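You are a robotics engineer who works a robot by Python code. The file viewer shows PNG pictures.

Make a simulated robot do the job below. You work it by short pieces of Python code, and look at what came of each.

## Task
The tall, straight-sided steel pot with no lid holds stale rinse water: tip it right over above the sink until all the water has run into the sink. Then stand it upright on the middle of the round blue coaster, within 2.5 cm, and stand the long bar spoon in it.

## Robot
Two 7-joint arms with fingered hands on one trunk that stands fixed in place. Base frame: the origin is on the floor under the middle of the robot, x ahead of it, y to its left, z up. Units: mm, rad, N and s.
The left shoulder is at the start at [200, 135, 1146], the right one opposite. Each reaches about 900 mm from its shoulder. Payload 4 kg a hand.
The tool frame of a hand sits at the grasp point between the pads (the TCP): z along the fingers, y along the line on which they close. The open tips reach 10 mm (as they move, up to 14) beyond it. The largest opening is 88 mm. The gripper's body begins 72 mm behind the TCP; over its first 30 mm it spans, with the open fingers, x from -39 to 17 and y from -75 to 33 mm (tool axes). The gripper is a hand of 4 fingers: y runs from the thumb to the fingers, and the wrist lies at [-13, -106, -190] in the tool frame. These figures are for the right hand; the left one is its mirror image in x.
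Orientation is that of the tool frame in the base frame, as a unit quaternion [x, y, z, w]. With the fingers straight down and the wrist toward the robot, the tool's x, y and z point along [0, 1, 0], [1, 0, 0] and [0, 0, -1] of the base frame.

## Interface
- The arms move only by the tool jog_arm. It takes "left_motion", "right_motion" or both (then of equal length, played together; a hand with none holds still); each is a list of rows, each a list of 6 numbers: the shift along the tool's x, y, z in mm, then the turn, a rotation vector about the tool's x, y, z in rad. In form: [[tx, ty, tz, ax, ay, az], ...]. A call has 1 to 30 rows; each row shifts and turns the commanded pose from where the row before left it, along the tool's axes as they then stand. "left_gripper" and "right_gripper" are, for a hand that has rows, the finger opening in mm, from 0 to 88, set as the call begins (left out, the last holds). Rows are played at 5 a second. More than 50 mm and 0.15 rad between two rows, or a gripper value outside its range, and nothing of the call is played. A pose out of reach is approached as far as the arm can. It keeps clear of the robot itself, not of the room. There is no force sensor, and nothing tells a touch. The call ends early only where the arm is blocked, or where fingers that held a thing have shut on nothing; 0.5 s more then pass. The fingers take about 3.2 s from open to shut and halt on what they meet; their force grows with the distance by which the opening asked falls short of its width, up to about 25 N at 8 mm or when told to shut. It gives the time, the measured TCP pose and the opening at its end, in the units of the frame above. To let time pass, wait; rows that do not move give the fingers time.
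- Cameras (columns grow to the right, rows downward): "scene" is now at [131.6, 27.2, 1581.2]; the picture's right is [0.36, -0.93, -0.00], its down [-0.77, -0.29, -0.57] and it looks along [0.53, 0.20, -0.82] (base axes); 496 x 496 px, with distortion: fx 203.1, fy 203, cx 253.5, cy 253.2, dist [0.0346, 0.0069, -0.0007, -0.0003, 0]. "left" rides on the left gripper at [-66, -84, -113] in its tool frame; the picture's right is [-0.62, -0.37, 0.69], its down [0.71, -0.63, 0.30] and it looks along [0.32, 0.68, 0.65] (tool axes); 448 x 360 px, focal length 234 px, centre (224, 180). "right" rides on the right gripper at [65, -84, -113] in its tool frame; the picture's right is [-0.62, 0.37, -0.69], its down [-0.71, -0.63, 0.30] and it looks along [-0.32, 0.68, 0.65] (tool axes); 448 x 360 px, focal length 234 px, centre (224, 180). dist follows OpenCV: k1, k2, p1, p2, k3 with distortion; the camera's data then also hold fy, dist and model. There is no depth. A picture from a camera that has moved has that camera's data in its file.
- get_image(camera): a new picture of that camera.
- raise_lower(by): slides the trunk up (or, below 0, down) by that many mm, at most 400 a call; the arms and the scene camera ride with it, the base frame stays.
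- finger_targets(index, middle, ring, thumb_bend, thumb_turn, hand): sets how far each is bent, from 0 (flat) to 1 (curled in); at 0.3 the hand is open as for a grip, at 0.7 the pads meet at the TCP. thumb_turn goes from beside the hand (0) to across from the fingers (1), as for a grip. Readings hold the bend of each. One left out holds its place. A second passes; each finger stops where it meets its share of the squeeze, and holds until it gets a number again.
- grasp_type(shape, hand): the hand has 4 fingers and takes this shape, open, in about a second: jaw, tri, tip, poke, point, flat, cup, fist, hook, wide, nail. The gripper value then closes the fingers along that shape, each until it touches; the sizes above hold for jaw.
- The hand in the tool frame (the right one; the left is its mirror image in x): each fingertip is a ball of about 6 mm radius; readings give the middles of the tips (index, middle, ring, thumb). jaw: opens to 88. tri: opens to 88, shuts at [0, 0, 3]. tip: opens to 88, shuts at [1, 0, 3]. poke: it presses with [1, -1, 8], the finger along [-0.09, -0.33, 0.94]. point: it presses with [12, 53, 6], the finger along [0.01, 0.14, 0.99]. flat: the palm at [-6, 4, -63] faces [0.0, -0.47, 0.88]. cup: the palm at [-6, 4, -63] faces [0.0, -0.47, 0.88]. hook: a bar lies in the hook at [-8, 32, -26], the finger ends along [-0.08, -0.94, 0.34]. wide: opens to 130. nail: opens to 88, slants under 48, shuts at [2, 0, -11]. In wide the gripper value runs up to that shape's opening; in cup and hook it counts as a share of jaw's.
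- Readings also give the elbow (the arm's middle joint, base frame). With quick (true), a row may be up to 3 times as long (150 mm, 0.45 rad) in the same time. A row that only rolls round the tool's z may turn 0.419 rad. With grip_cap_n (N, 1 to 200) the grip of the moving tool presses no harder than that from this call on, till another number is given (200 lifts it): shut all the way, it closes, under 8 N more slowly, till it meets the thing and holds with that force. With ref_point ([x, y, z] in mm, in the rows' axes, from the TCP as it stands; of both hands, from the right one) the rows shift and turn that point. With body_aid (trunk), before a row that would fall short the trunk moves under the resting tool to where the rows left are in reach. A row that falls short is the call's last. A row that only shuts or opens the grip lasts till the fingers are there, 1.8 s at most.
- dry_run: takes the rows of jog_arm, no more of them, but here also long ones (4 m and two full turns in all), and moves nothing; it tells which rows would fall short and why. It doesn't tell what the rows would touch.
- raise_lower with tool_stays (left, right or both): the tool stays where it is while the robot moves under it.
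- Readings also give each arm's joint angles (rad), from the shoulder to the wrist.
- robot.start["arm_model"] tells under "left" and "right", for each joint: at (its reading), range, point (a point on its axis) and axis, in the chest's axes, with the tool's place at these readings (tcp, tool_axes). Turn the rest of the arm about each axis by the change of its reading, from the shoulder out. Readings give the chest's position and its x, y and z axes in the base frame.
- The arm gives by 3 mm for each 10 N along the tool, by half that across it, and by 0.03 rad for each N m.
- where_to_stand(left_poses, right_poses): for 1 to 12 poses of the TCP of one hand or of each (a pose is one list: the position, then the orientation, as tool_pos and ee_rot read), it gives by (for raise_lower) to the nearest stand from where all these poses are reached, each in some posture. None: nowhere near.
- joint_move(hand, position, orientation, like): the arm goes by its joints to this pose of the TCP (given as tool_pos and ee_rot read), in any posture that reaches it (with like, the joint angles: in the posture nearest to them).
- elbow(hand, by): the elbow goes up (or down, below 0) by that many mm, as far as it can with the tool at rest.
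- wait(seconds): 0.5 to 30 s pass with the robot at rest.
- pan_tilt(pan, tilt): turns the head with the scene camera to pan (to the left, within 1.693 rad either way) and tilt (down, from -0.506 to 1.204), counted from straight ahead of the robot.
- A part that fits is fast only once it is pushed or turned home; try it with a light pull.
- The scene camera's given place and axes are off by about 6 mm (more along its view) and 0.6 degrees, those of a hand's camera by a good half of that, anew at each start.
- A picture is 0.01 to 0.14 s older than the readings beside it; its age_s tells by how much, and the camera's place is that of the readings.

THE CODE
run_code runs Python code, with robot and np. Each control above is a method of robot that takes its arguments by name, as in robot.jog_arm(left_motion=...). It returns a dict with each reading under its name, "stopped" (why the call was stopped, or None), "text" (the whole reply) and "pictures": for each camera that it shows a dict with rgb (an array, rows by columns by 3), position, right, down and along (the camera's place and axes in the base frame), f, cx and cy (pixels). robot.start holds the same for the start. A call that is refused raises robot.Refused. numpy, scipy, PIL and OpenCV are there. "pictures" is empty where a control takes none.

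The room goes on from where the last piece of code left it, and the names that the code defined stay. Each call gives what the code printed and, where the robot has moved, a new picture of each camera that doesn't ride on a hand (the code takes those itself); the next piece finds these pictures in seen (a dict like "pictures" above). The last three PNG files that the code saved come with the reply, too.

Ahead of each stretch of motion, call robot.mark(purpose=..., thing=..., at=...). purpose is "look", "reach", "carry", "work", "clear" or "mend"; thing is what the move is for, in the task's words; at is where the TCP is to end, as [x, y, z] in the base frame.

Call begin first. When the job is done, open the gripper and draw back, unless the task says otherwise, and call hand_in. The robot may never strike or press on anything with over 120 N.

Request:
begin()

```text
The code runs in /workdir/runs/start0.
time: 0.0
left_tool_pos: [452.9, 277.1, 1214.8]
left_ee_rot: [0.707, 0.707, 0.001, 0.0]
left_gripper_width: 87.7
left_shape: jaw
left_bend: [0.3, 0.3, 0.3, 0.3, 0.97]
left_fingertips: [[-4.1, 48.1, 2.5], [9.3, 50.9, 3.3], [23.6, 50.0, -0.3], [0.0, -50.2, 0.8]]
left_joint angles: [-0.024, -0.475, -0.574, 2.34, 0.131, 0.653, -0.651]
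left_elbow: [64.7, 157.8, 1482.0]
right_tool_pos: [541.9, -112.1, 1191.0]
right_ee_rot: [0.707, 0.707, 0.0, -0.001]
right_gripper_width: 87.6
right_shape: jaw
right_bend: [0.3, 0.3, 0.3, 0.3, 0.97]
right_fingertips: [[5.0, 48.4, 2.4], [-9.3, 50.1, 3.2], [-22.4, 49.0, 0.0], [-0.3, -50.6, 0.8]]
right_joint angles: [-0.019, -0.276, 0.017, 2.346, -0.044, 0.426, 0.072]
right_elbow: [137.8, -134.1, 1502.0]
trunk travel left (down, up): [-601.0, 169.0]
chest position: [200.3, -0.6, 1145.7]
chest axes: [[1.0, 0.0002, -0.0008], [-0.0002, 1.0, -0.0001], [0.0008, 0.0001, 1.0]]
head pan, tilt: [0.367, 0.962]
at 0 s; pictures: scene
```

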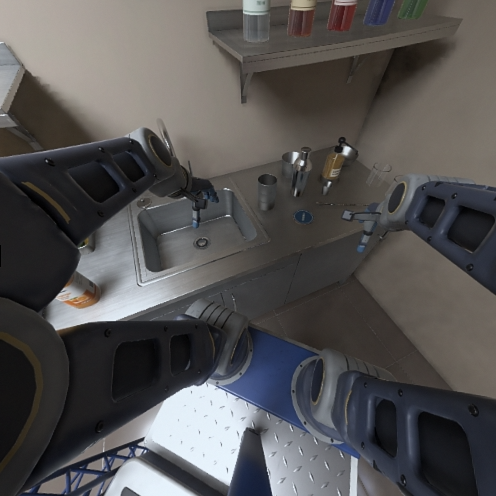

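```python
from PIL import Image
import cv2, json
print(robot.start.keys())
print(robot.start['arm_model'])
def sv(p,name,scale=2,crop=None):
    im=Image.fromarray(p['rgb'])
    if crop: im=im.crop(crop)
    im=im.resize((int(im.width*scale),int(im.height*scale)),Image.BICUBIC); im.save(name)
S=robot.get_image(camera='scene')['pictures']['scene']
print({k:v for k,v in S.items() if k!='rgb'})
L=robot.get_image(camera='left')['pictures']['left']
R=robot.get_image(camera='right')['pictures']['right']
print({k:v for k,v in L.items() if k!='rgb'})
print({k:v for k,v in R.items() if k!='rgb'})
sv(S,'s.png',4,(110,100,410,320)); sv(L,'l.png'); sv(R,'r.png')
```

```text
dict_keys(['stopped', 'text', 'time', 'left_tool_pos', 'left_ee_rot', 'left_gripper_width', 'left_shape', 'left_bend', 'left_fingertips', 'left_joint angles', 'left_elbow', 'right_tool_pos', 'right_ee_rot', 'right_gripper_width', 'right_shape', 'right_bend', 'right_fingertips', 'right_joint angles', 'right_elbow', 'trunk travel left (down, up)', 'chest position', 'chest axes', 'head pan, tilt', 'pictures', 'arm_model'])
{'left': {'at': [-0.02443, -0.47525, -0.57352, 2.34066, 0.13107, 0.65345, -0.65066], 'range': [[-2.16421, 2.16421], [-1.46608, 2.05949], [-2.56563, 2.56563], [0.03491, 2.56563], [-2.86234, 2.86234], [-2.00713, 2.00713], [-3.00197, 3.00197]], 'point': [[-0.8, 134.9, -149.5], [-1.0, 134.9, 0.5], [-50.5, 136.1, 96.6], [-138.0, 158.3, 335.0], [-42.2, 209.8, 333.6], [145.7, 289.9, 259.2], [187.8, 289.9, 203.3]], 'axis': [[-0.0008, -0.0001, 1.0], [0.0245, 0.9997, 0.0001], [0.4582, -0.0111, -0.8888], [-0.4615, 0.8516, -0.2486], [-0.8643, -0.3686, 0.3422], [-0.4837, 0.7956, -0.3648], [-0.6025, -0.0003, 0.7981]], 'slides': [False, False, False, False, False, False, False], 'tcp': [251.7, 277.3, 69.5], 'tool_axes':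 [[-0.0003, 1.0, 0.0002], [1.0, 0.0003, 0.0008], [0.0008, 0.0002, -1.0]]}, 'right': {'at': [-0.0199, -0.27576, 0.0171, 2.34572, -0.04328, 0.42656, 0.07103], 'range': [[-2.16421, 2.16421], [-1.46608, 2.05949], [-2.56563, 2.56563], [0.03491, 2.56563], [-2.86234, 2.86234], [-2.00713, 2.00713], [-3.00197, 3.00197]], 'point': [[-0.8, -135.1, -149.6], [-1.0, -135.1, 0.4], [-30.5, -135.7, 104.4], [-63.8, -135.8, 357.2], [43.7, -131.9, 340.9], [234.5, -125.5, 237.0], [276.6, -125.5, 181.1]], 'axis': [[0.0008, 0.0001, -1.0], [-0.0198, 0.9998, 0.0001], [-0.273, -0.0055, 0.962], [-0.0362, 0.9993, -0.0046], [0.8779, 0.0297, -0.4779], [-0.0569, 0.9975, -0.0426], [0.6025, 0.0003, -0.7982]], 'slides': [False, False, False, False, False, False, False], 'tcp': [340.5, -112.8, 47.3], 'tool_axes': [[-0.0002, 1.0, 0.0002], [1.0, 0.0002, 0.0008], [0.0008, 0.0002, -1.0]]}}
{'position': array([ 131.6,   27.2, 1581.2]), 'right': array([ 3.588e-01, -9.334e-01, -2.000e-04]), 'down': array([-0.7664, -0.2945, -0.5709]), 'along': array([ 0.5328,  0.205 , -0.821 ]), 'f': 203.1, 'cx': 253.5, 'cy': 253.2, 'fy': 203.0, 'dist': array([ 0.0346,  0.0069, -0.0007, -0.0003,  0.    ]), 'model': 'radial', 'age_s': 0.033}
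{'position': array([ 370.6,  212.3, 1326.3]), 'right': array([-0.3679, -0.6202, -0.6928]), 'down': array([-0.6303,  0.7141, -0.3046]), 'along': array([ 0.6837,  0.3246, -0.6536]), 'f': 233.7, 'cx': 224.0, 'cy': 180.0, 'age_s': 0.048}
{'position': array([ 457.7,  -46.5, 1303.7]), 'right': array([ 0.368 , -0.6205,  0.6925]), 'down': array([-0.6312, -0.7136, -0.304 ]), 'along': array([ 0.6828, -0.3253, -0.6543]), 'f': 233.7, 'cx': 224.0, 'cy': 180.0, 'age_s': 0.038}
at 0 s; pictures: s.png, l.png, r.png
```

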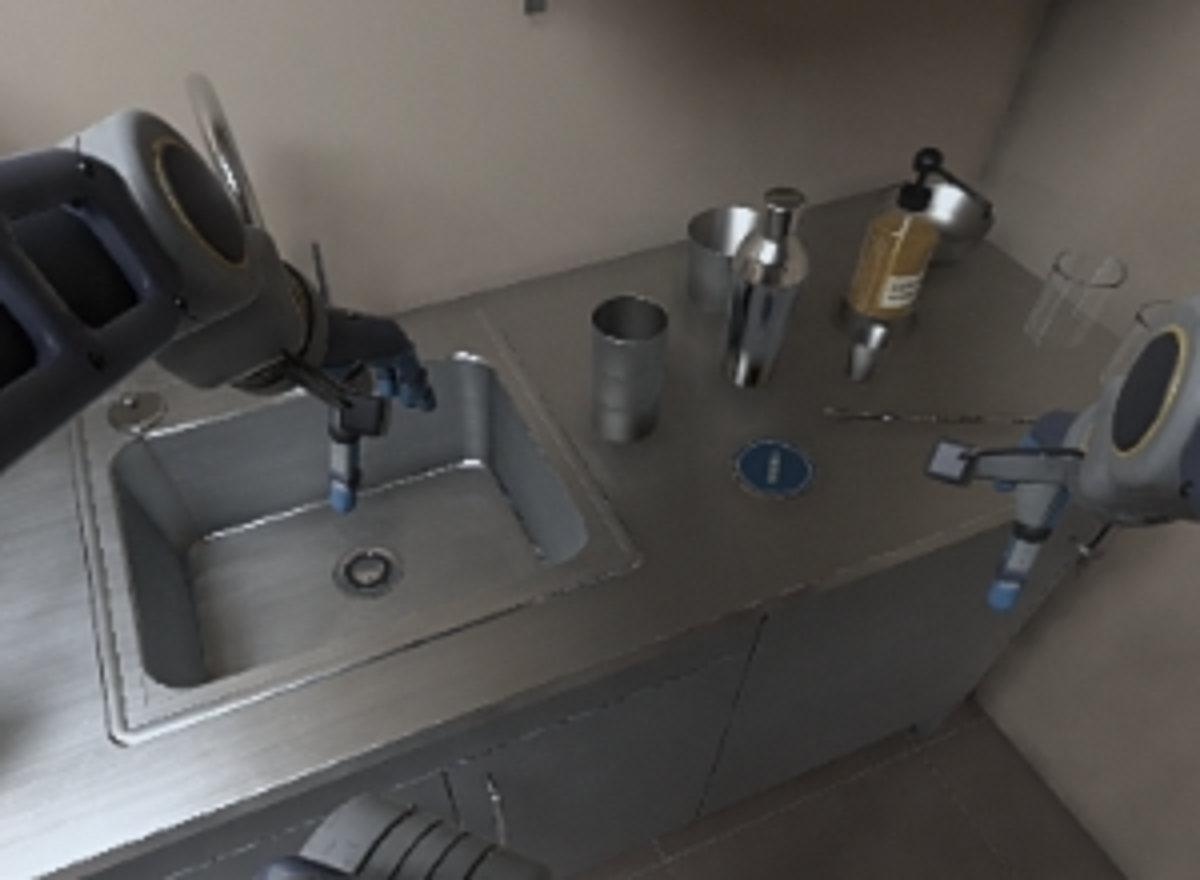

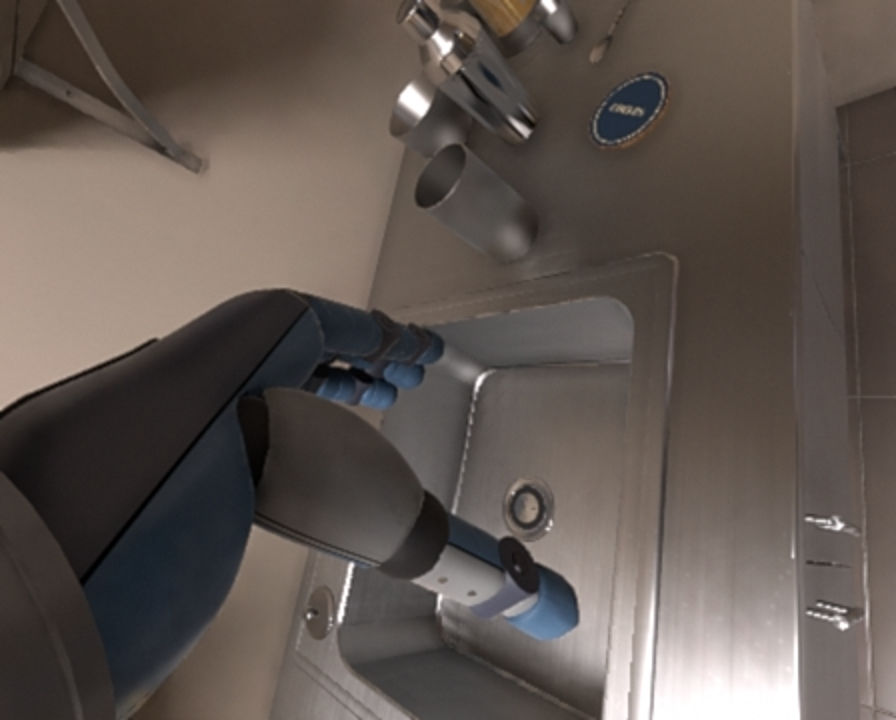

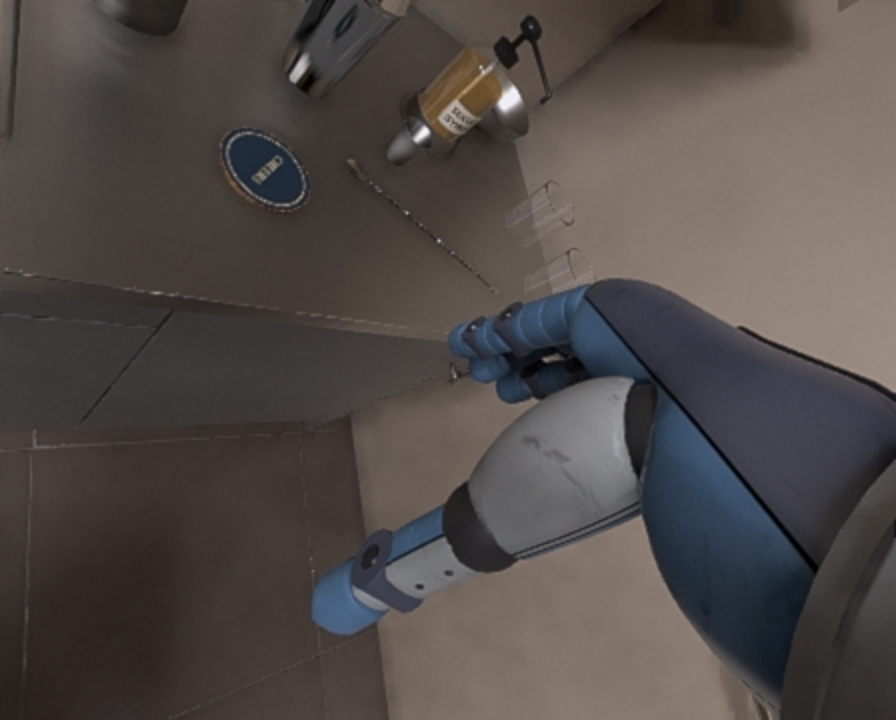

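```python
from scipy.spatial.transform import Rotation as Rot
from scipy.optimize import least_squares
np.set_printoptions(precision=3,suppress=True,linewidth=160)
def ray(p,u,v):
    if 'dist' in p:
        K=np.array([[p['f'],0,p['cx']],[0,p.get('fy',p['f']),p['cy']],[0,0,1]])
        x,y=cv2.undistortPoints(np.array([[[u,v]]],float),K,np.array(p['dist'],float))[0,0]
    else: x=(u-p['cx'])/p['f']; y=(v-p['cy'])/p['f']
    d=x*np.array(p['right'])+y*np.array(p['down'])+np.array(p['along'])
    return np.array(p['position'],float),d/np.linalg.norm(d)
def proj(p,P):
    P=np.atleast_2d(np.array(P,float))-p['position']
    z=P@p['along']; x=P@p['right']/z; y=P@p['down']/z
    if 'dist' in p:
        k1,k2,p1,p2,k3=p['dist']; r2=x*x+y*y; k=1+k1*r2+k2*r2**2+k3*r2**3
        x,y=x*k+2*p1*x*y+p2*(r2+2*x*x), y*k+p1*(r2+2*y*y)+2*p2*x*y
    return np.c_[x*p['f']+p['cx'],y*p.get('fy',p['f'])+p['cy']]
def tri(*obs):
    A=np.zeros((3,3));b=np.zeros(3);rs=[ray(*o) for o in obs]
    for o,d in rs:
        M=np.eye(3)-np.outer(d,d);A+=M;b+=M@o
    P=np.linalg.solve(A,b)
    return P,[round(float(np.linalg.norm(np.cross(P-o,d))),1) for o,d in rs]
def onz(p,u,v,z):
    o,d=ray(p,u,v); return o+d*(z-o[2])/d[2]
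def zoom(p,name,crop,scale,pts=None,gain=1.0,grid=True):
    x0,y0,x1,y1=crop
    a=np.clip(p['rgb'].astype(float)*gain,0,255).astype(np.uint8)[y0:y1,x0:x1]
    a=cv2.resize(a,None,fx=scale,fy=scale,interpolation=cv2.INTER_CUBIC).copy()
    if grid:
        st=10 if scale>=6 else 20
        for x in range((x0//st+1)*st,x1,st):
            X=int((x-x0+.5)*scale); cv2.line(a,(X,0),(X,8),(255,255,0),1); cv2.putText(a,str(x),(X-12,20),0,.38,(255,255,0),1)
        for y in range((y0//st+1)*st,y1,st):
            Y=int((y-y0+.5)*scale); cv2.line(a,(0,Y),(8,Y),(255,255,0),1); cv2.putText(a,str(y),(10,Y+4),0,.38,(255,255,0),1)
    if pts is not None:
        for u,v in proj(p,pts):
            if np.isfinite(u) and abs(u)<5000 and abs(v)<5000: cv2.circle(a,(int((u-x0+.5)*scale),int((v-y0+.5)*scale)),1,(0,255,0),-1)
    Image.fromarray(a).save(name)
s=lambda X,Y:(S,110+X/4-.5,100+Y/4-.5)
l=lambda X,Y:(L,X/2-.5,Y/2-.5)
r=lambda X,Y:(R,X/2-.5,Y/2-.5)
print('coaster',tri(s(773,468),l(630,110),r(265,169)))
print('spoon bowl',tri(s(829,413),l(597,55),r(353,166)))
print('pot rim',tri(s(630,318),l(440,176)))
print('drain',tri(s(368,571),l(528,509)))
print('shaker top',tri(s(784,197),l(409,10)))
print('sink corner',tri(s(640,565),l(676,255)))
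zoom(S,'s.png',(240,130,400,240),7,gain=1.5); zoom(L,'l.png',(180,0,350,150),6,gain=1.4); zoom(R,'r.png',(90,0,310,170),5,gain=1.6)
```

```text
coaster (array([832.413,  55.094, 923.942]), [5.5, 3.3, 2.5])
spoon bowl (array([943.15 ,  12.921, 927.401]), [7.4, 4.4, 4.2])
pot rim (array([ 830.016,  237.48 , 1070.323]), [2.2, 2.2])
drain (array([687.776, 552.132, 671.912]), [3.4, 3.4])
shaker top (array([ 986.694,  128.564, 1134.926]), [2.3, 2.3])
sink corner (array([649.522, 152.62 , 920.483]), [5.5, 5.5])
at 0 s; pictures: s.png, l.png, r.png
```

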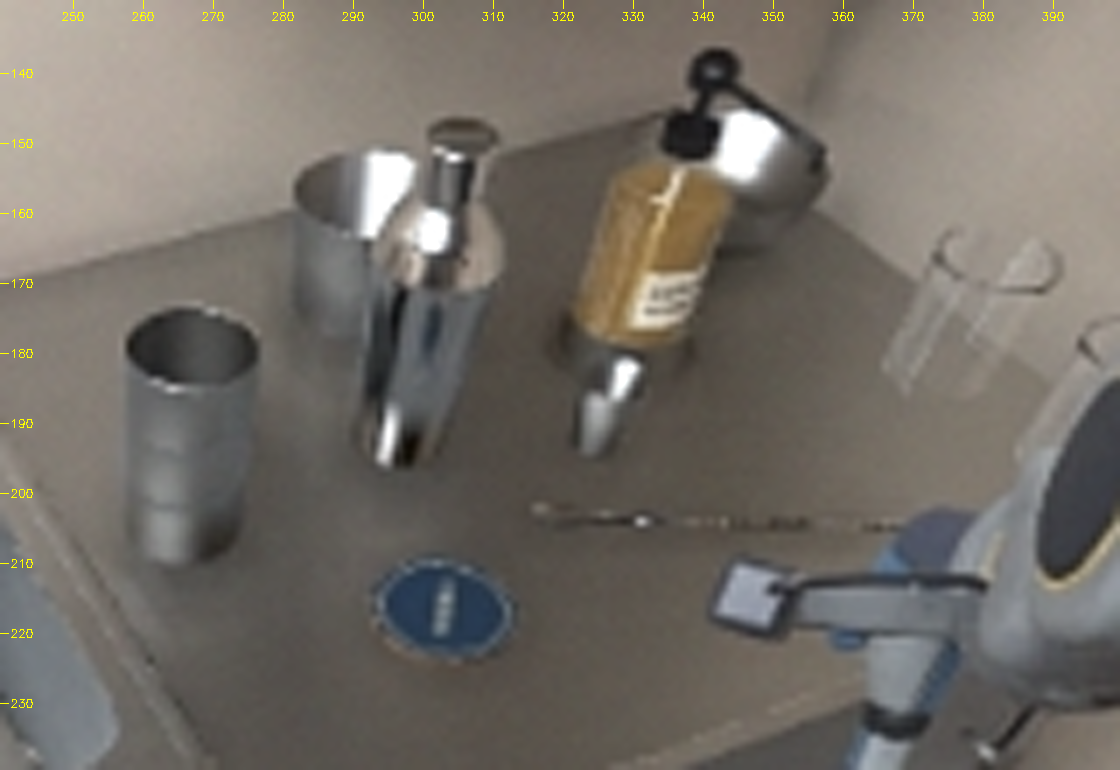

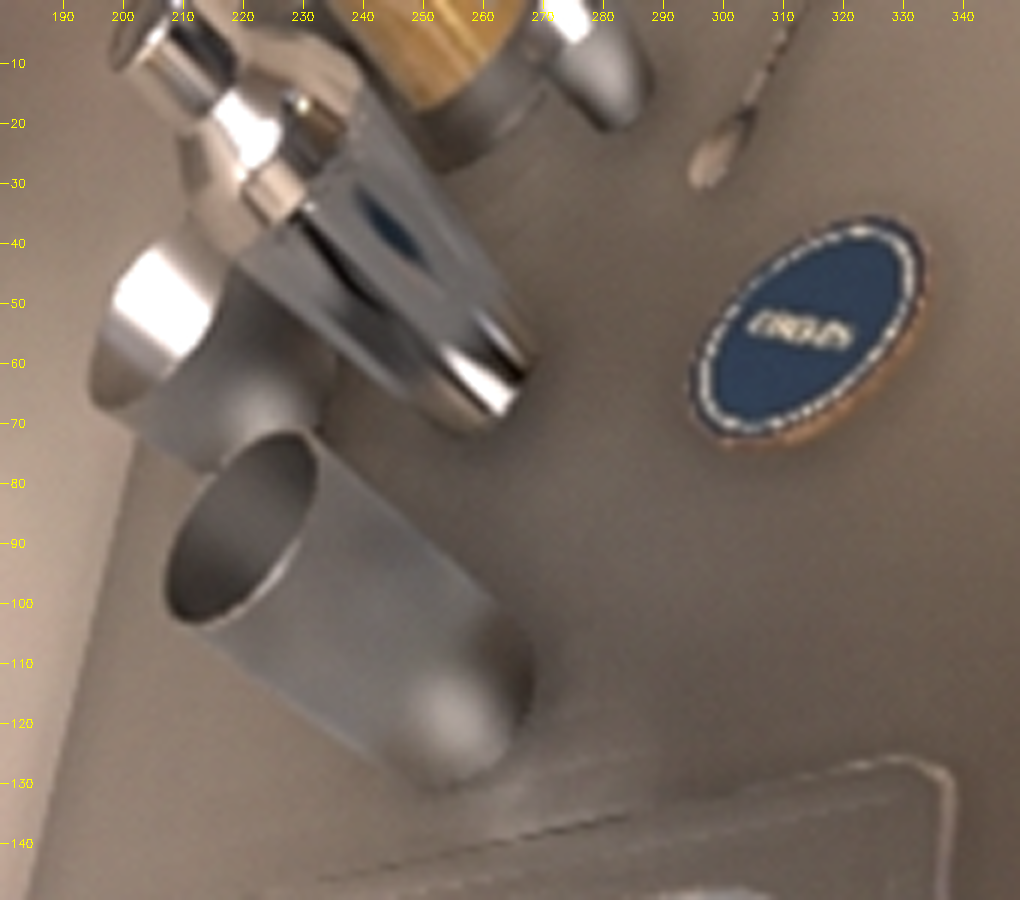

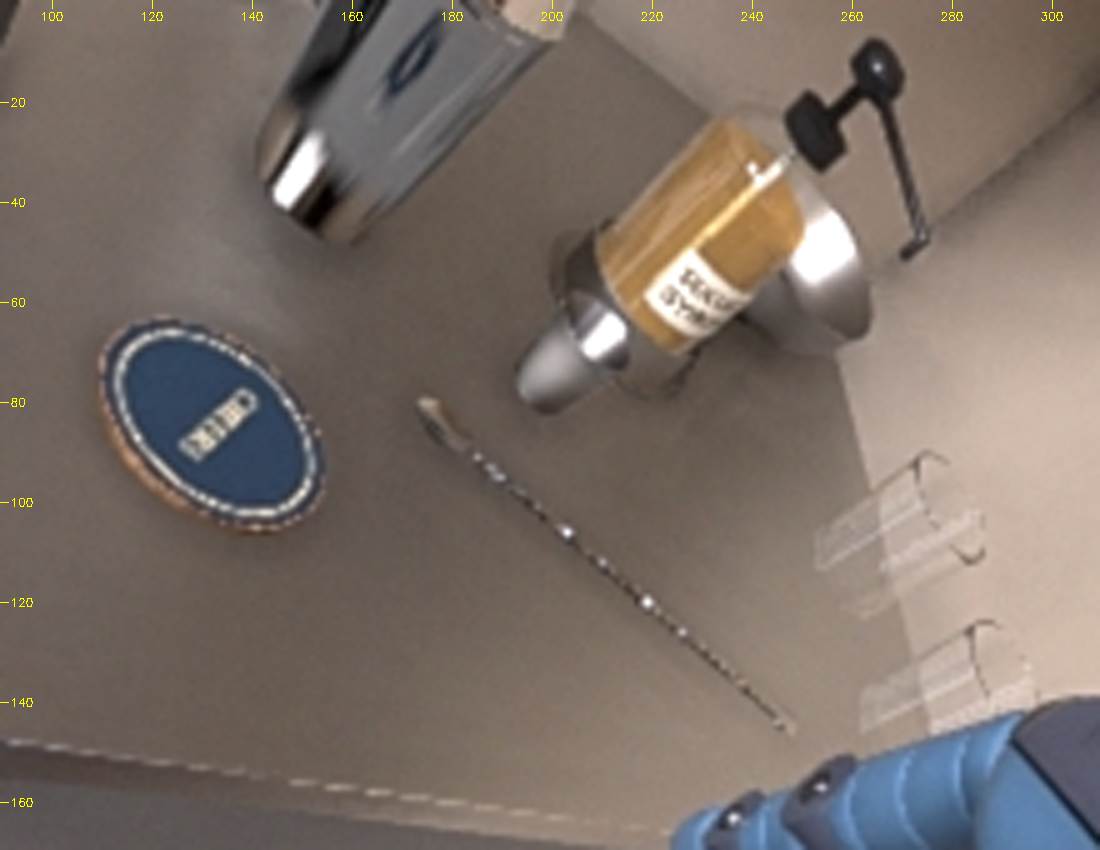

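```python
Z=917
for n,o in dict(edge1=s(0,880),edge2=s(760,605),edge3=s(1000,522),sinkFR=s(640,565),sinkFL=s(118,745),sinkBR=s(478,308),bFR=s(590,555),bFL=s(160,695),bBL=s(108,445),bBR=s(483,352),wall1=s(420,312),wall2=s(680,243),corner=s(930,180),rw=s(1100,335),plug=s(137,412),
   lFR=l(676,255),lbFR=l(632,295),le1=l(797,100),le2=l(797,700),lw=l(372,290),lw2=l(402,160),re1=r(10,271),re2=r(430,330),spb=r(349,160),spe=r(496,291)).items():
    print(n,onz(*o,Z))
def circ(c,rad,n=60):
    t=np.linspace(0,2*np.pi,n,endpoint=False); return np.c_[c[0]+rad*np.cos(t),c[1]+rad*np.sin(t),np.full(n,c[2])]
zs=lambda X,Y:(S,240+X/7-.5,130+Y/7-.5)
zl=lambda X,Y:(L,180+X/6-.5,Y/6-.5)
zr=lambda X,Y:(R,90+X/5-.5,Y/5-.5)
def fitc(obs,x0):
    def f(x):
        return [np.linalg.norm(onz(*o,x[2])[:2]-x[:2])-x[3] for o in obs]
    q=least_squares(f,x0); return q.x,np.round(q.fun,1)
rimS=[zs(125,352),zs(260,350),zs(193,308),zs(192,390),zs(145,322),zs(240,320),zs(145,380),zs(240,378)]
rimL=[zl(165,585),zl(192,625),zl(295,430),zl(318,465),zl(270,565),zl(215,478),zl(240,603),zl(185,520),zl(255,442),zl(303,515)]
print(fitc(rimS+rimL,[830,237,1070,38]))
cL=[zl(690,385),zl(745,445),zl(870,215),zl(926,275),zl(860,385),zl(755,272)]
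cR=[zr(100,370),zr(165,317),zr(326,468),zr(260,534),zr(275,365),zr(150,478)]
cS=[zs(373,608),zs(516,610),zs(440,557),zs(445,662)]
print(fitc(cL+cR,[830,55,920,50]),fitc(cL+cS,[830,55,920,50]),fitc(cR+cS,[830,55,920,50]))
print(tri(zl(700,188),zr(423,398)))
pts=np.r_[circ([830,237,1070],39),circ([830,237,917],39),circ([832,55,923],50)]
zoom(S,'s.png',(240,130,400,240),7,pts,gain=1.5); zoom(L,'l.png',(180,0,350,150),6,pts,gain=1.4); zoom(R,'r.png',(0,0,220,170),5,pts,gain=1.6)
```

```text
edge1 [157.383 528.864 917.   ]
edge2 [639.948  25.137 917.   ]
edge3 [ 838.088 -187.09   917.   ]
sinkFR [645.401 153.569 917.   ]
sinkFL [285.729 521.235 917.   ]
sinkBR [982.881 495.176 917.   ]
bFR [639.278 206.769 917.   ]
bFL [340.518 519.079 917.   ]
bBL [591.387 778.681 917.   ]
bBR [901.772 450.643 917.   ]
wall1 [946.779 563.289 917.   ]
wall2 [1226.337  287.378  917.   ]
corner [1520.617  -23.652  917.   ]
rw [1208.129 -275.232  917.   ]
plug [649.239 783.941 917.   ]
lFR [658.565 150.723 917.   ]
lbFR [662.388 203.453 917.   ]
le1 [682.592  -7.202 917.   ]
le2 [356.656 324.392 917.   ]
lw [1067.753  476.452  917.   ]
lw2 [1266.785  284.478  917.   ]
re1 [600.038  76.042 917.   ]
re2 [ 872.086 -194.075  917.   ]
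spb [961.711  19.318 917.   ]
spe [1041.789 -247.923  917.   ]
(array([ 812.116,  234.175, 1082.224,   36.194]), array([ 0.3,  5.1, -2.1,  5.1, -4.7,  2. ,  4.7,  5.6,  4. ,  2.7, -3.6, -4. , -6.2, -1.1, -1.2,  1.9, -2.8, -5.7]))
(array([843.778,  53.09 , 920.396,  47.643]), array([ 0.2,  0.1, -0.4, -2.6, -3.3,  0.7,  0.9, -0.8, -1.5,  3.1,  0.6,  2.9])) (array([821.073,  58.372, 936.529,  45.333]), array([ 4.1,  0.3,  0.4, -5.6, -6.3,  4.6,  0.6,  0.1, -8. ,  9.6])) (array([862.689,  58.585, 895.598,  50.4  ]), array([-1.7,  2.6,  2. , -0.2,  7.1, -2.7, -1.1, -3.5, -8.1,  5.5]))
(array([954.301,  18.773, 922.955]), [0.6, 0.6])
at 0 s; pictures: s.png, l.png, r.png
```

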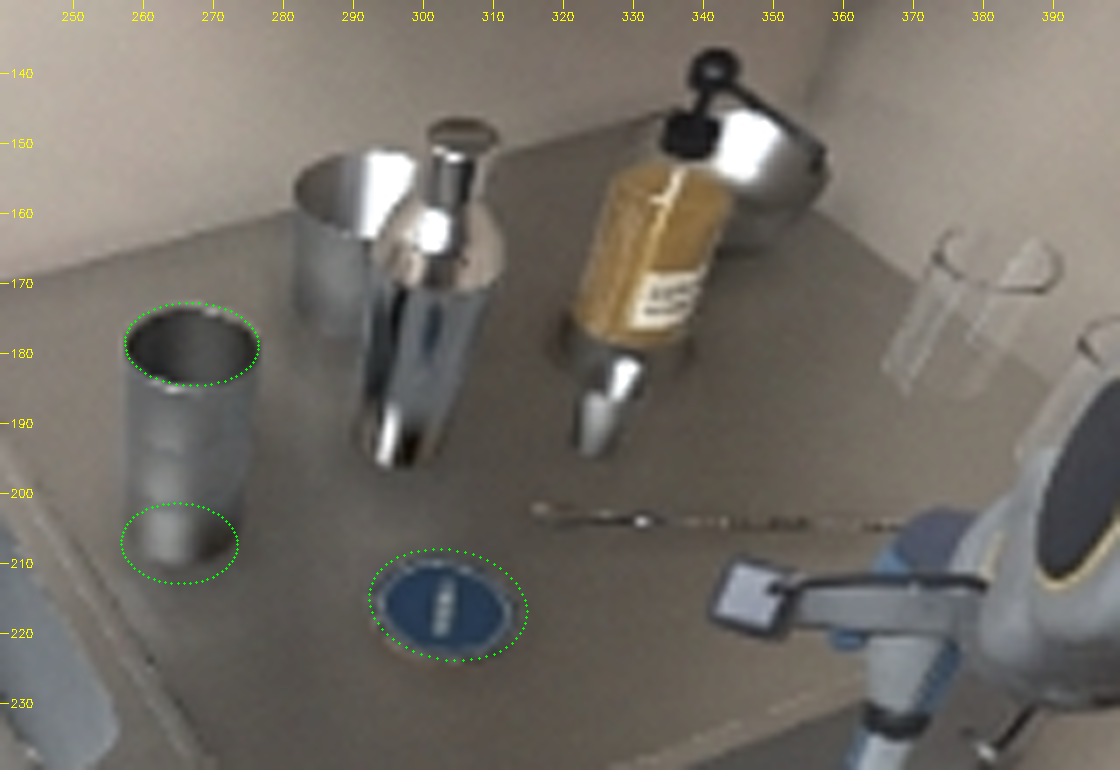

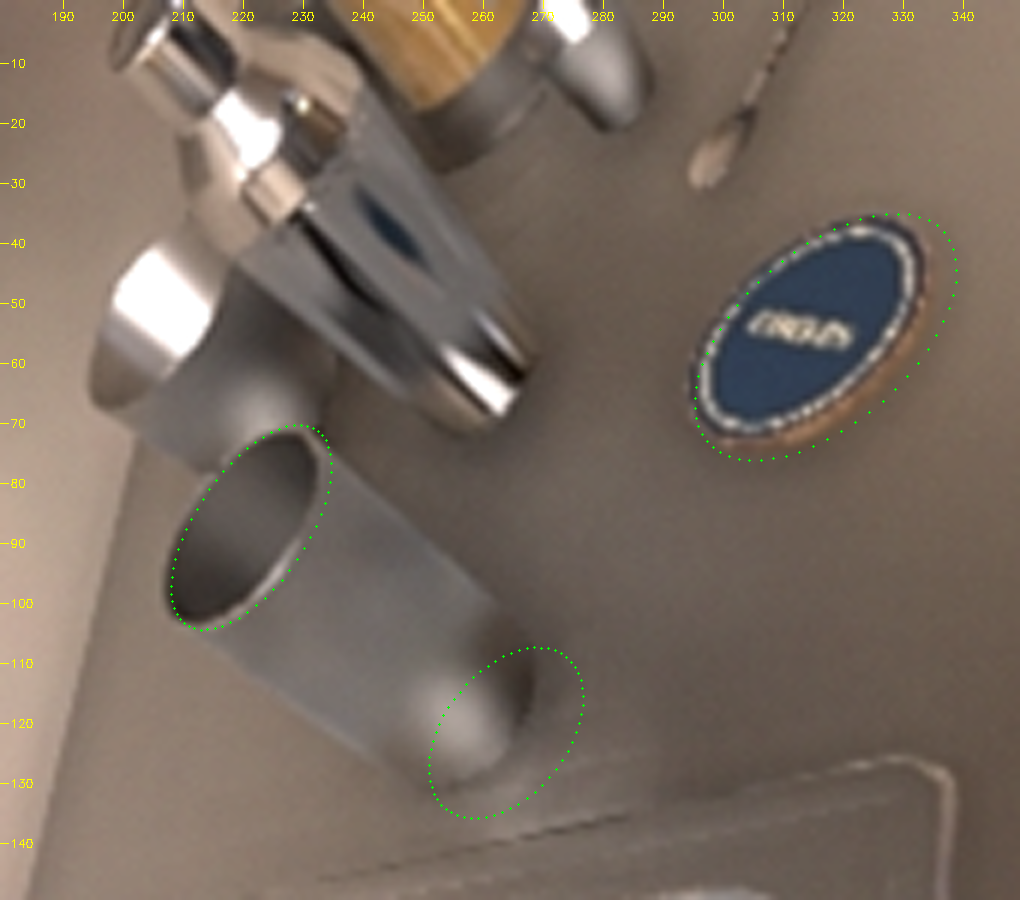

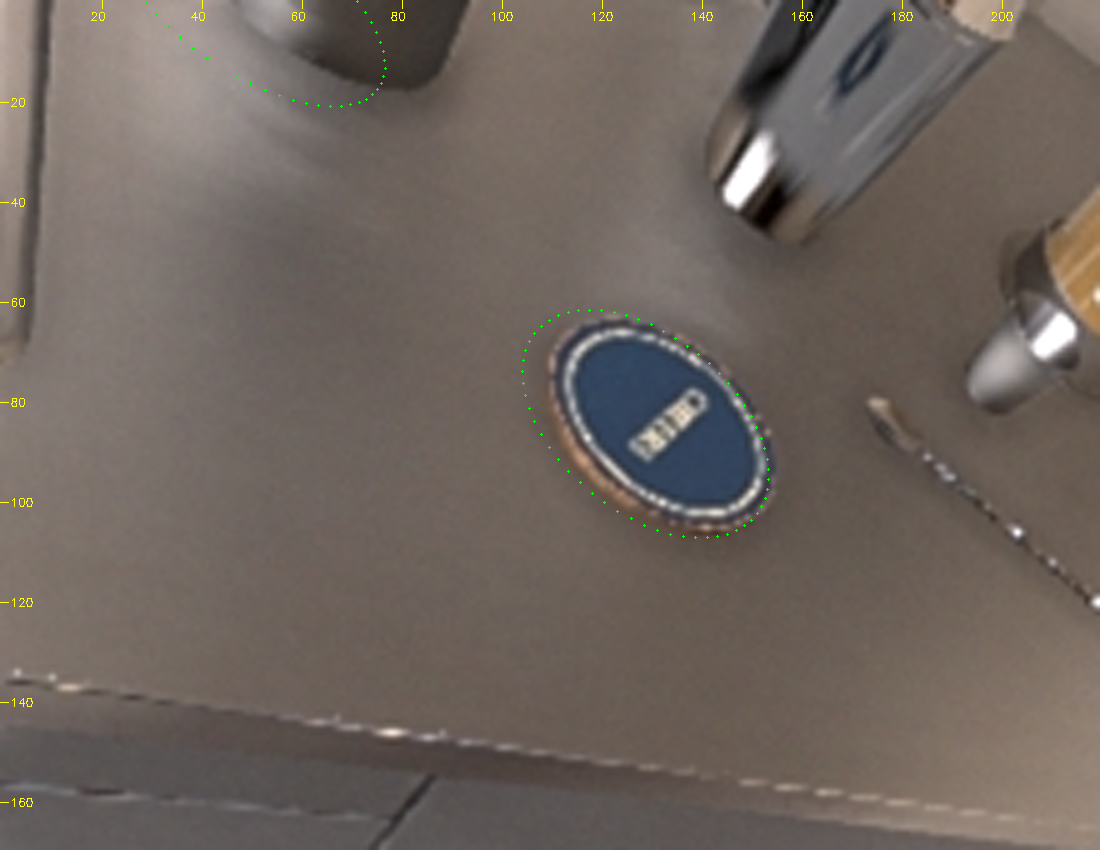

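```python
def pert(p,d):
    q=dict(p); Rm=Rot.from_rotvec(d[3:6]).as_matrix()
    q['position']=np.array(p['position'])+d[:3]
    for k in('right','down','along'): q[k]=Rm@np.array(p[k])
    return q
def dcurve(p,P,uv):
    c=proj(p,P); a=c; b=np.roll(c,-1,0); out=[]
    area=np.sign(np.sum(a[:,0]*b[:,1]-a[:,1]*b[:,0]))
    for q in uv:
        q=np.array(q); ab=b-a; t=np.clip(((q-a)*ab).sum(1)/(ab*ab).sum(1),0,1); dv=q-(a+t[:,None]*ab); dd=np.linalg.norm(dv,axis=1); i=dd.argmin()
        out.append(dd[i]*np.sign(ab[i,0]*dv[i,1]-ab[i,1]*dv[i,0]))
    return out
uv=lambda os:[o[1:] for o in os]
botS=[zs(180,568),zs(150,562),zs(215,560)]
botL=[zl(535,675),zl(510,750),zl(450,790),zl(485,775)]
zr2=lambda X,Y:(R,X/5-.5,Y/5-.5)
botR=[zr2(400,90),zr2(330,72),zr2(270,42),zr2(435,80)]
eS=[s(0,880),s(760,605),s(1000,522)]; eL=[l(797,100),l(797,700)]; eR=[zr2(70,688),zr2(390,732),zr2(800,788),zr2(1000,818)]
def model(x):
    Zc,px,py,pr,pt,cx,cy,cr,ct,ea,ed,sx,sy,sz=x[:14]
    cs=[pert(S,x[14:20]),pert(L,x[20:26]),pert(R,x[26:32])]
    res=[]
    for c,o in zip(cs,[rimS,rimL,[]]): res+=dcurve(c,circ([px,py,pt],pr),uv(o))
    for c,o in zip(cs,[botS,botL,botR]): res+=dcurve(c,circ([px,py,Zc],pr),uv(o))
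    for c,o in zip(cs,[cS,cL,cR]): res+=dcurve(c,circ([cx,cy,Zc+ct],cr),uv(o))
    n=np.array([np.cos(ea),np.sin(ea)])
    for c,o in zip(cs,[eS,eL,eR]): res+=[(onz(c,*q,Zc)[:2]@n-ed)/5 for q in uv(o)]
    for c,o in zip(cs,[zs(533,509),zl(700,188),zr(423,398)]): res+=list(proj(c,[sx,sy,sz])[0]-o[1:])
    res=[v/.5 for v in res]
    res+=[(ct-6)/1.5,(sz-Zc-6)/3]
    res+=list(x[14:17]/4)+list(x[17:20]/.007)+list(x[20:23]/2)+list(x[23:26]/.004)+list(x[26:29]/2)+list(x[29:32]/.004)
    return np.array(res)
x0=np.r_[915,850,240,38,1060,843,53,47,6,.77,480,954,19,922,np.zeros(18)]
q=least_squares(model,x0,x_scale=np.r_[np.ones(9),.003,np.ones(4),np.tile([1,1,1,.002,.002,.002],3)])
print(q.x[:14]); print(q.x[14:].reshape(3,6)); print(np.sqrt(np.diag(np.linalg.inv(q.jac.T@q.jac)))[:14]); print(np.round(q.fun,1))
X=q.x; S1,L1,R1=pert(S,X[14:20]),pert(L,X[20:26]),pert(R,X[26:32])
pts=np.r_[circ([X[1],X[2],X[4]],X[3]),circ([X[1],X[2],X[0]],X[3]),circ([X[5],X[6],X[0]+X[8]],X[7])]
zoom(S1,'s.png',(120,0,496,320),3,pts,gain=1.3); zoom(L1,'l.png',(180,0,350,150),6,pts,gain=1.4); zoom(R1,'r.png',(0,0,220,170),5,pts,gain=1.6)
```

```text
[ 913.818  863.192  241.149   39.893 1054.366  844.226   53.162   47.781    5.71     0.773  484.218  955.92    18.349  921.909]
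[[ 3.841 -2.435  0.853 -0.004 -0.008  0.003]
 [-1.375  0.6   -1.001 -0.    -0.001 -0.002]
 [ 0.415  0.009  0.788  0.001  0.001 -0.001]]
[5.295 5.809 2.71  0.614 3.845 5.754 2.109 0.683 1.25  0.004 3.034 7.804 2.44  5.842]
[ 0.9  0.2  0.1  0.2 -0.4  0.4  1.2 -0.1 -0.3 -0.1  0.4  0.9 -2.2 -1.1 -0.6 -0.6 -0.8 -0.8  0.1  0.3 -0.2 -1.4  0.8  0.2  1.  -0.5 -1.1  0.9  1.1 -0.7 -0.4
  0.8 -0.6 -0.6  0.  -0.2 -1.4 -1.4 -0.1  0.4 -0.1 -0.7  2.   1.2  1.3  0.6 -0.  -1.8 -0.5 -0.9 -0.3  0.2  1.2  1.4  0.   1.  -1.4 -0.3 -0.3  0.9 -0.2  0.7
  1.  -0.6  0.2 -0.5 -1.1  0.4 -0.7  0.3 -0.5 -0.  -0.3 -0.4  0.2  0.   0.4  0.1  0.2 -0.2]
at 0 s; pictures: s.png, l.png, r.png
```

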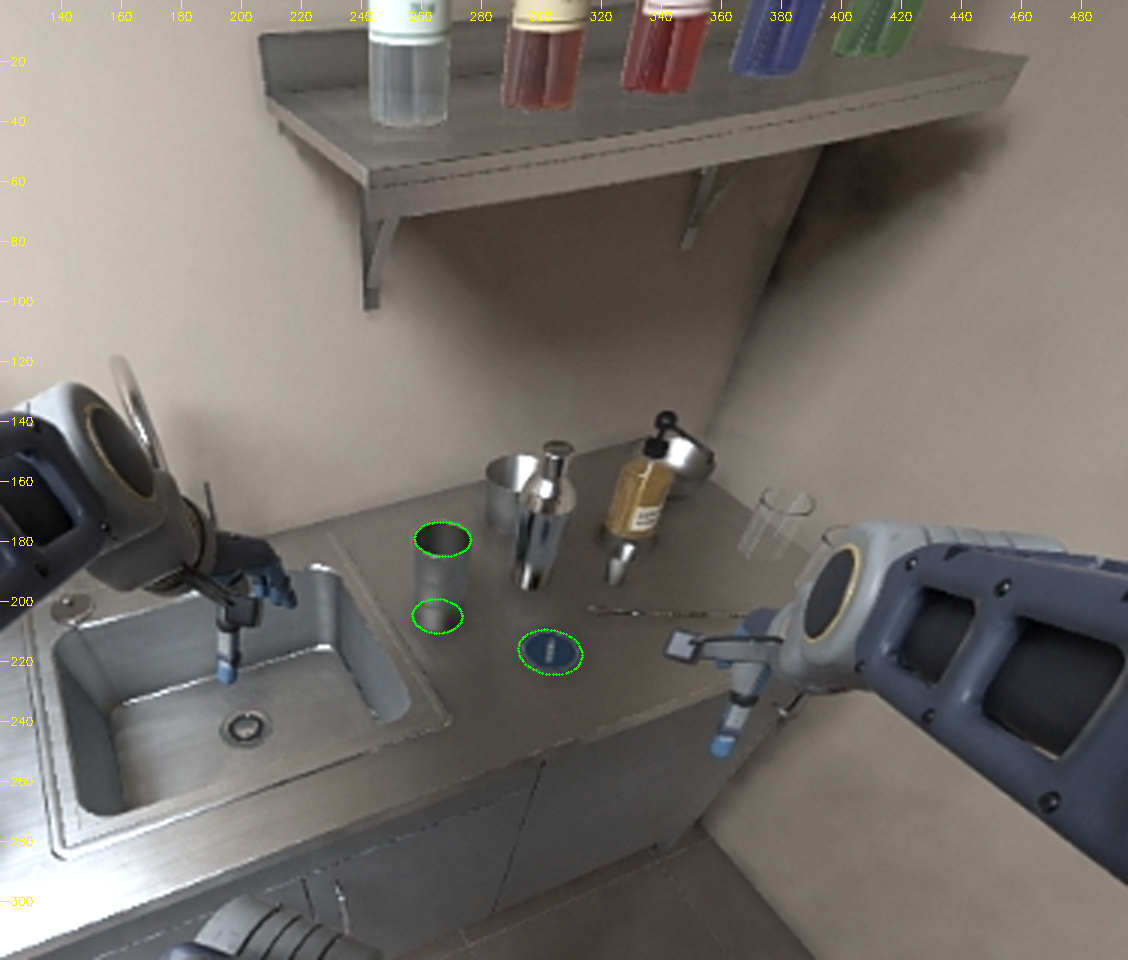

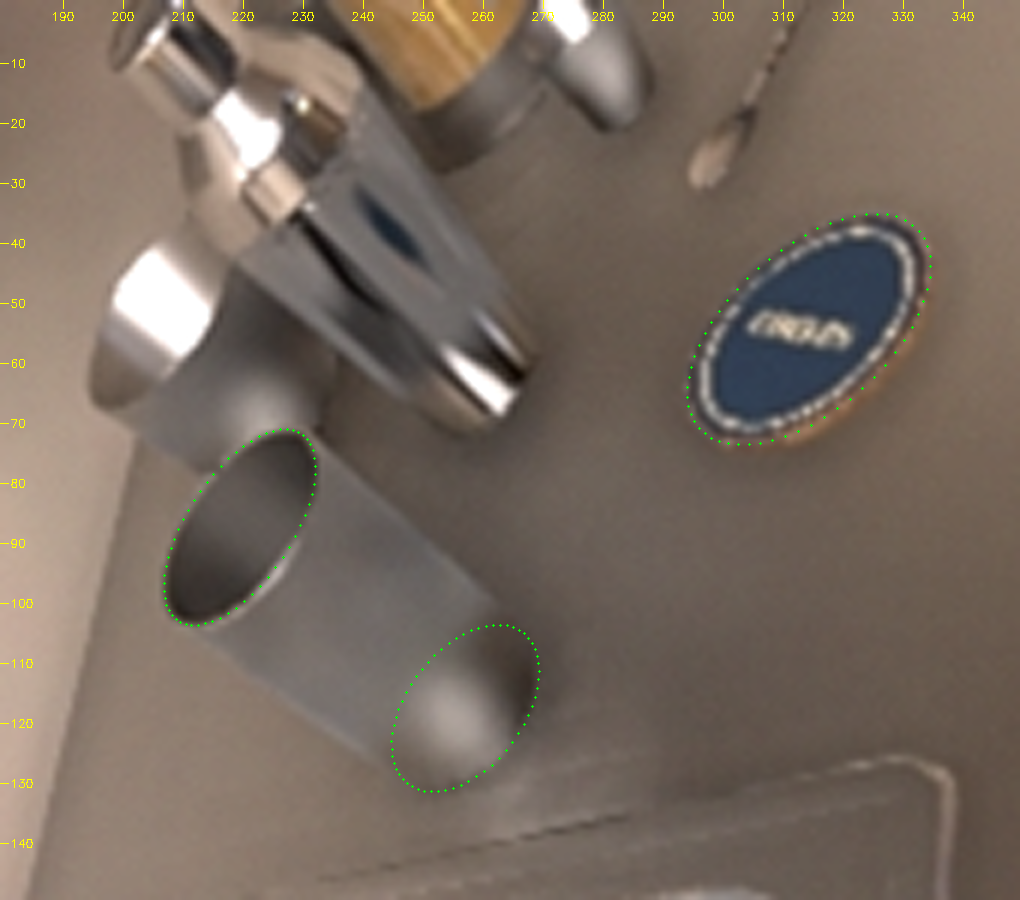

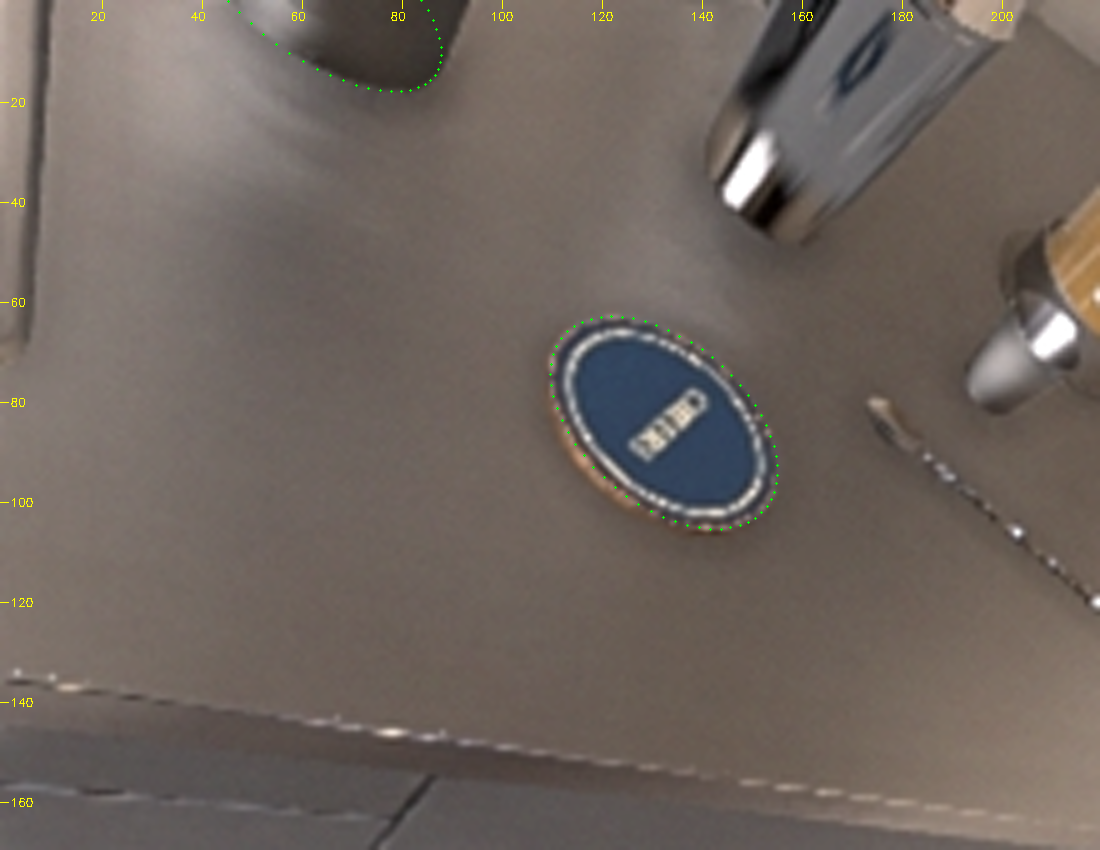

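```python
AM=robot.start['arm_model']; CH=np.array(robot.start['chest position']); CA=np.array(robot.start['chest axes']).T
def fk(h,q,allp=False):
    m=AM[h]; Rm=np.eye(3); t=np.zeros(3); pts=[]; ax=[]
    for i in range(7):
        a=np.array(m['axis'][i]); a=a/np.linalg.norm(a); p=np.array(m['point'][i])
        pts.append(Rm@p+t); ax.append(Rm@a)
        Ri=Rot.from_rotvec(a*(q[i]-m['at'][i])).as_matrix()
        t=t+Rm@(p-Ri@p); Rm=Rm@Ri
    P=CH+CA@(Rm@np.array(m['tcp'])+t); T=CA@Rm@np.array(m['tool_axes']).T
    if allp: return P,T,np.array([CH+CA@p for p in pts]),np.array(ax)
    return P,T
def ik(h,P,T,q0,w=2.):
    rg=np.array(AM[h]['range']); q0=np.clip(q0,rg[:,0]+1e-3,rg[:,1]-1e-3)
    def f(q):
        p,t=fk(h,q); return np.r_[p-P,300*Rot.from_matrix(t@T.T).as_rotvec(),w*(q-q0)]
    o=least_squares(f,q0,bounds=(rg[:,0],rg[:,1])); return o.x,np.linalg.norm(o.fun[:6])
for j4 in [0.035,0.2,0.3,0.4,0.5,0.7,0.9,1.2]:
    qq=np.array(AM['right']['at']); qq[3]=j4; _,_,pp,_=fk('right',qq,True); print(j4,np.linalg.norm(pp[5]-pp[1]))
ZC=914
print('spoon',onz(R1,*zr(423,398)[1:],ZC+7),onz(R1,*zr(470,447)[1:],ZC+4),onz(R1,*zr(648,602)[1:],ZC+3),onz(R1,*zr(792,731)[1:],ZC+3))
print('spoonS',onz(S1,*zs(642,521)[1:],ZC+3),onz(S1,*zs(890,527)[1:],ZC+3))
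print('shaker',tri((S1,*zs(463,133)[1:]),(L1,*zl(140,25)[1:])), onz(R1,*zr(312,190)[1:],ZC),onz(L1,*zl(478,378)[1:],ZC))
print('jigger',onz(R1,*zr(545,385)[1:],ZC),onz(L1,*zl(622,100)[1:],ZC))
print('syrup',onz(R1,*zr(625,315)[1:],ZC),tri((S1,*zs(714,70)[1:]),(R1,*zr(877,70)[1:])),tri((S1,*zs(818,168)[1:]),(R1,*zr(908,255)[1:])))
print('glass',onz(R1,*zr(850,570)[1:],ZC),onz(S1,*zs(935,372)[1:],ZC),onz(R1,*zr(880,740)[1:],ZC))
print('cup',onz(S1,*zs(355,305)[1:],ZC))
print('bracket',tri((S1,243.5,102),(L1,100,83)))
n=np.array([np.cos(.773),np.sin(.773),0])
def onwall(p,u,v,D):
    o,d=ray(p,u,v); return o+d*(D-o@n)/(d@n)
print('wall',onz(S1,*s(420,312)[1:],ZC)@n,onz(L1,*l(372,290)[1:],ZC)@n)
a=onwall(S1,208.5,31,1095); print('shelf',a,onz(S1,243,56,a[2]),onz(S1,461,19,a[2]))
print('faucet',onwall(S1,160,119,980),onwall(S1,173,158,1030),onwall(S1,189,161,1030))
```

```text
0.035 681.2087294982209
0.2 684.0298048976127
0.3 683.4828541076084
0.4 681.2335684217473
0.5 677.2876297676722
0.7 664.3499386654493
0.9 644.8005357367773
1.2 603.5301220281286
spoon [958.699  19.099 921.   ] [967.316 -11.185 918.   ] [1006.609 -131.188  917.   ] [1041.627 -250.807  917.   ]
spoonS [980.254 -52.767 917.   ] [1033.441 -209.501  917.   ]
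shaker (array([1011.456,  126.972, 1131.971]), [0.3, 0.3]) [1003.507  125.441  914.   ] [1013.734  124.739  914.   ]
jigger [1062.32    -8.537  914.   ] [1060.764  -11.297  914.   ]
syrup [1183.491   -3.714  914.   ] (array([1179.316,   -2.389, 1113.433]), [0.3, 0.3]) (array([1108.499,  -79.433, 1100.565]), [0.2, 0.2])
glass [1231.683 -229.47   914.   ] [1226.054 -228.904  914.   ] [1124.106 -314.99   914.   ]
cup [1155.364  197.846  914.   ]
bracket (array([1101.824,  442.103, 1224.186]), [1.1, 1.1])
wall 1086.9828563094175 1100.952824410756
shelf [1017.958  524.608 1428.476] [ 815.197  316.484 1428.476] [1382.431 -237.277 1428.476]
faucet [ 766.572  617.617 1255.195] [ 802.215  652.682 1089.285] [ 845.616  608.193 1062.57 ]
at 0 s; pictures: none, as the robot has not moved
```

```python
ST=dict(robot.start)
CMD={}
def upd(o):
    global ST
    for k,v in o.items():
        if k!='pictures': ST[k]=v
    return o
def pose(h): return np.array(ST[h+'_tool_pos'],float),Rot.from_quat(ST[h+'_ee_rot']).as_matrix()
def show(h):
    P,T=pose(h); print('t',ST['time'],'stopped',ST['stopped'],'| pos',P,'axes',T.T.round(3).tolist(),'w',ST[h+'_gripper_width'],'bend',ST[h+'_bend'],'tips',ST[h+'_fingertips'],'q',ST[h+'_joint angles'],'elbow',ST[h+'_elbow'],'chest',ST['chest position'])
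def rows_from(P,T,path):
    rows=[]
    for p,t in path:
        rows.append([float(v) for v in np.r_[T.T@(p-P),Rot.from_matrix(T.T@t).as_rotvec()]]); P,T=p,t
    return rows
def mx(rows):
    a=np.array(rows); return len(a),np.linalg.norm(a[:,:3],axis=1).max().round(1),np.linalg.norm(a[:,3:],axis=1).max().round(3)
def slerp(T0,T1,u): return T0@Rot.from_rotvec(u*Rot.from_matrix(T0.T@T1).as_rotvec()).as_matrix()
def ease(N,a=.3):
    t=(np.arange(N)+.5)/N; v=np.minimum(1,np.minimum(t,1-t)/a); v=np.sin(v*np.pi/2); return np.cumsum(v)/v.sum()
def line(P0,T0,P1,T1,N): return [(P0+(P1-P0)*u,slerp(T0,T1,u)) for u in ease(N)]
def Tside(yaw,pitch=5):
    y=np.radians(yaw); p=np.radians(pitch)
    z=np.array([np.cos(y)*np.cos(p),np.sin(y)*np.cos(p),-np.sin(p)]); yy=np.array([-np.sin(y),np.cos(y),0]); return np.c_[np.cross(yy,z),yy,z]
POT=np.array([863,241,995.])
Tg=Tside(-15); Pg=POT+12*Tg[:,2]
Ppre=POT-85*Tg[:,2]+np.array([0,0,12])
q0=np.array(ST['left_joint angles'])
qpre,e=ik('left',Ppre,Tg,np.array([0.2,0.9,0,2.1,0,-1.3,-1.5])); print(Ppre,qpre,e)
qpre2,e=ik('left',Ppre,Tg,np.array([0.2,0.9,0,2.1,0,-1.3,1.5])); print(qpre2,e)
P0,T0=pose('left')
rows=rows_from(P0,T0,line(P0,T0,Ppre,Tg,18)); print(mx(rows))
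print(robot.dry_run(left_motion=rows)['text'])
for qq in (qpre,qpre2):
  for u in np.linspace(0,1,9):
    P,T,pp,_=fk('left',q0+(qq-q0)*u,True); print(round(u,2),P.round(),pp[5].round(),pp[3].round())
```

```text
[ 781.209  262.916 1014.408] [ 1.156  1.633  1.217  2.117 -0.223 -1.378  0.205] 0.0277857424254457
[ 0.21   0.927  0.011  2.117  0.185 -1.406  1.492] 0.005007299376371486
(18, np.float64(27.3), np.float64(0.134))
every row is in reach
left fingertips at the last pose, as now bent (base frame): [[796.0, 310.0, 1018.0], [796.0, 311.0, 1004.0], [792.0, 312.0, 991.0], [769.0, 215.0, 1014.0]]
0.0 [ 452.  277. 1215.] [ 346.  290. 1405.] [  63.  158. 1481.]
0.12 [ 521.  293. 1181.] [ 422.  265. 1373.] [ 156.  142. 1506.]
0.25 [ 586.  295. 1120.] [ 487.  254. 1310.] [ 251.  154. 1504.]
0.38 [ 638.  277. 1041.] [ 531.  249. 1229.] [ 335.  191. 1477.]
0.5 [676. 238. 968.] [ 552.  241. 1147.] [ 397.  246. 1429.]
0.62 [708. 190. 926.] [ 557.  227. 1078.] [ 431.  310. 1362.]
0.75 [742. 160. 928.] [ 559.  209. 1034.] [ 436.  371. 1284.]
0.88 [774. 179. 967.] [ 563.  200. 1016.] [ 416.  420. 1199.]
1.0 [ 781.  263. 1014.] [ 570.  210. 1018.] [ 375.  449. 1111.]
0.0 [ 452.  277. 1215.] [ 346.  290. 1405.] [  63.  158. 1481.]
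0.12 [ 518.  295. 1207.] [ 397.  278. 1387.] [ 124.  152. 1500.]
0.25 [ 583.  307. 1193.] [ 446.  269. 1358.] [ 187.  149. 1508.]
0.38 [ 643.  313. 1173.] [ 490.  260. 1318.] [ 251.  151. 1504.]
0.5 [ 697.  311. 1147.] [ 526.  252. 1268.] [ 313.  155. 1489.]
0.62 [ 740.  303. 1117.] [ 553.  244. 1211.] [ 371.  163. 1464.]
0.75 [ 770.  291. 1083.] [ 570.  235. 1149.] [ 423.  174. 1428.]
0.88 [ 784.  277. 1048.] [ 575.  224. 1084.] [ 467.  186. 1384.]
1.0 [ 781.  263. 1014.] [ 570.  210. 1018.] [ 503.  199. 1333.]
at 0 s; pictures: scene
```

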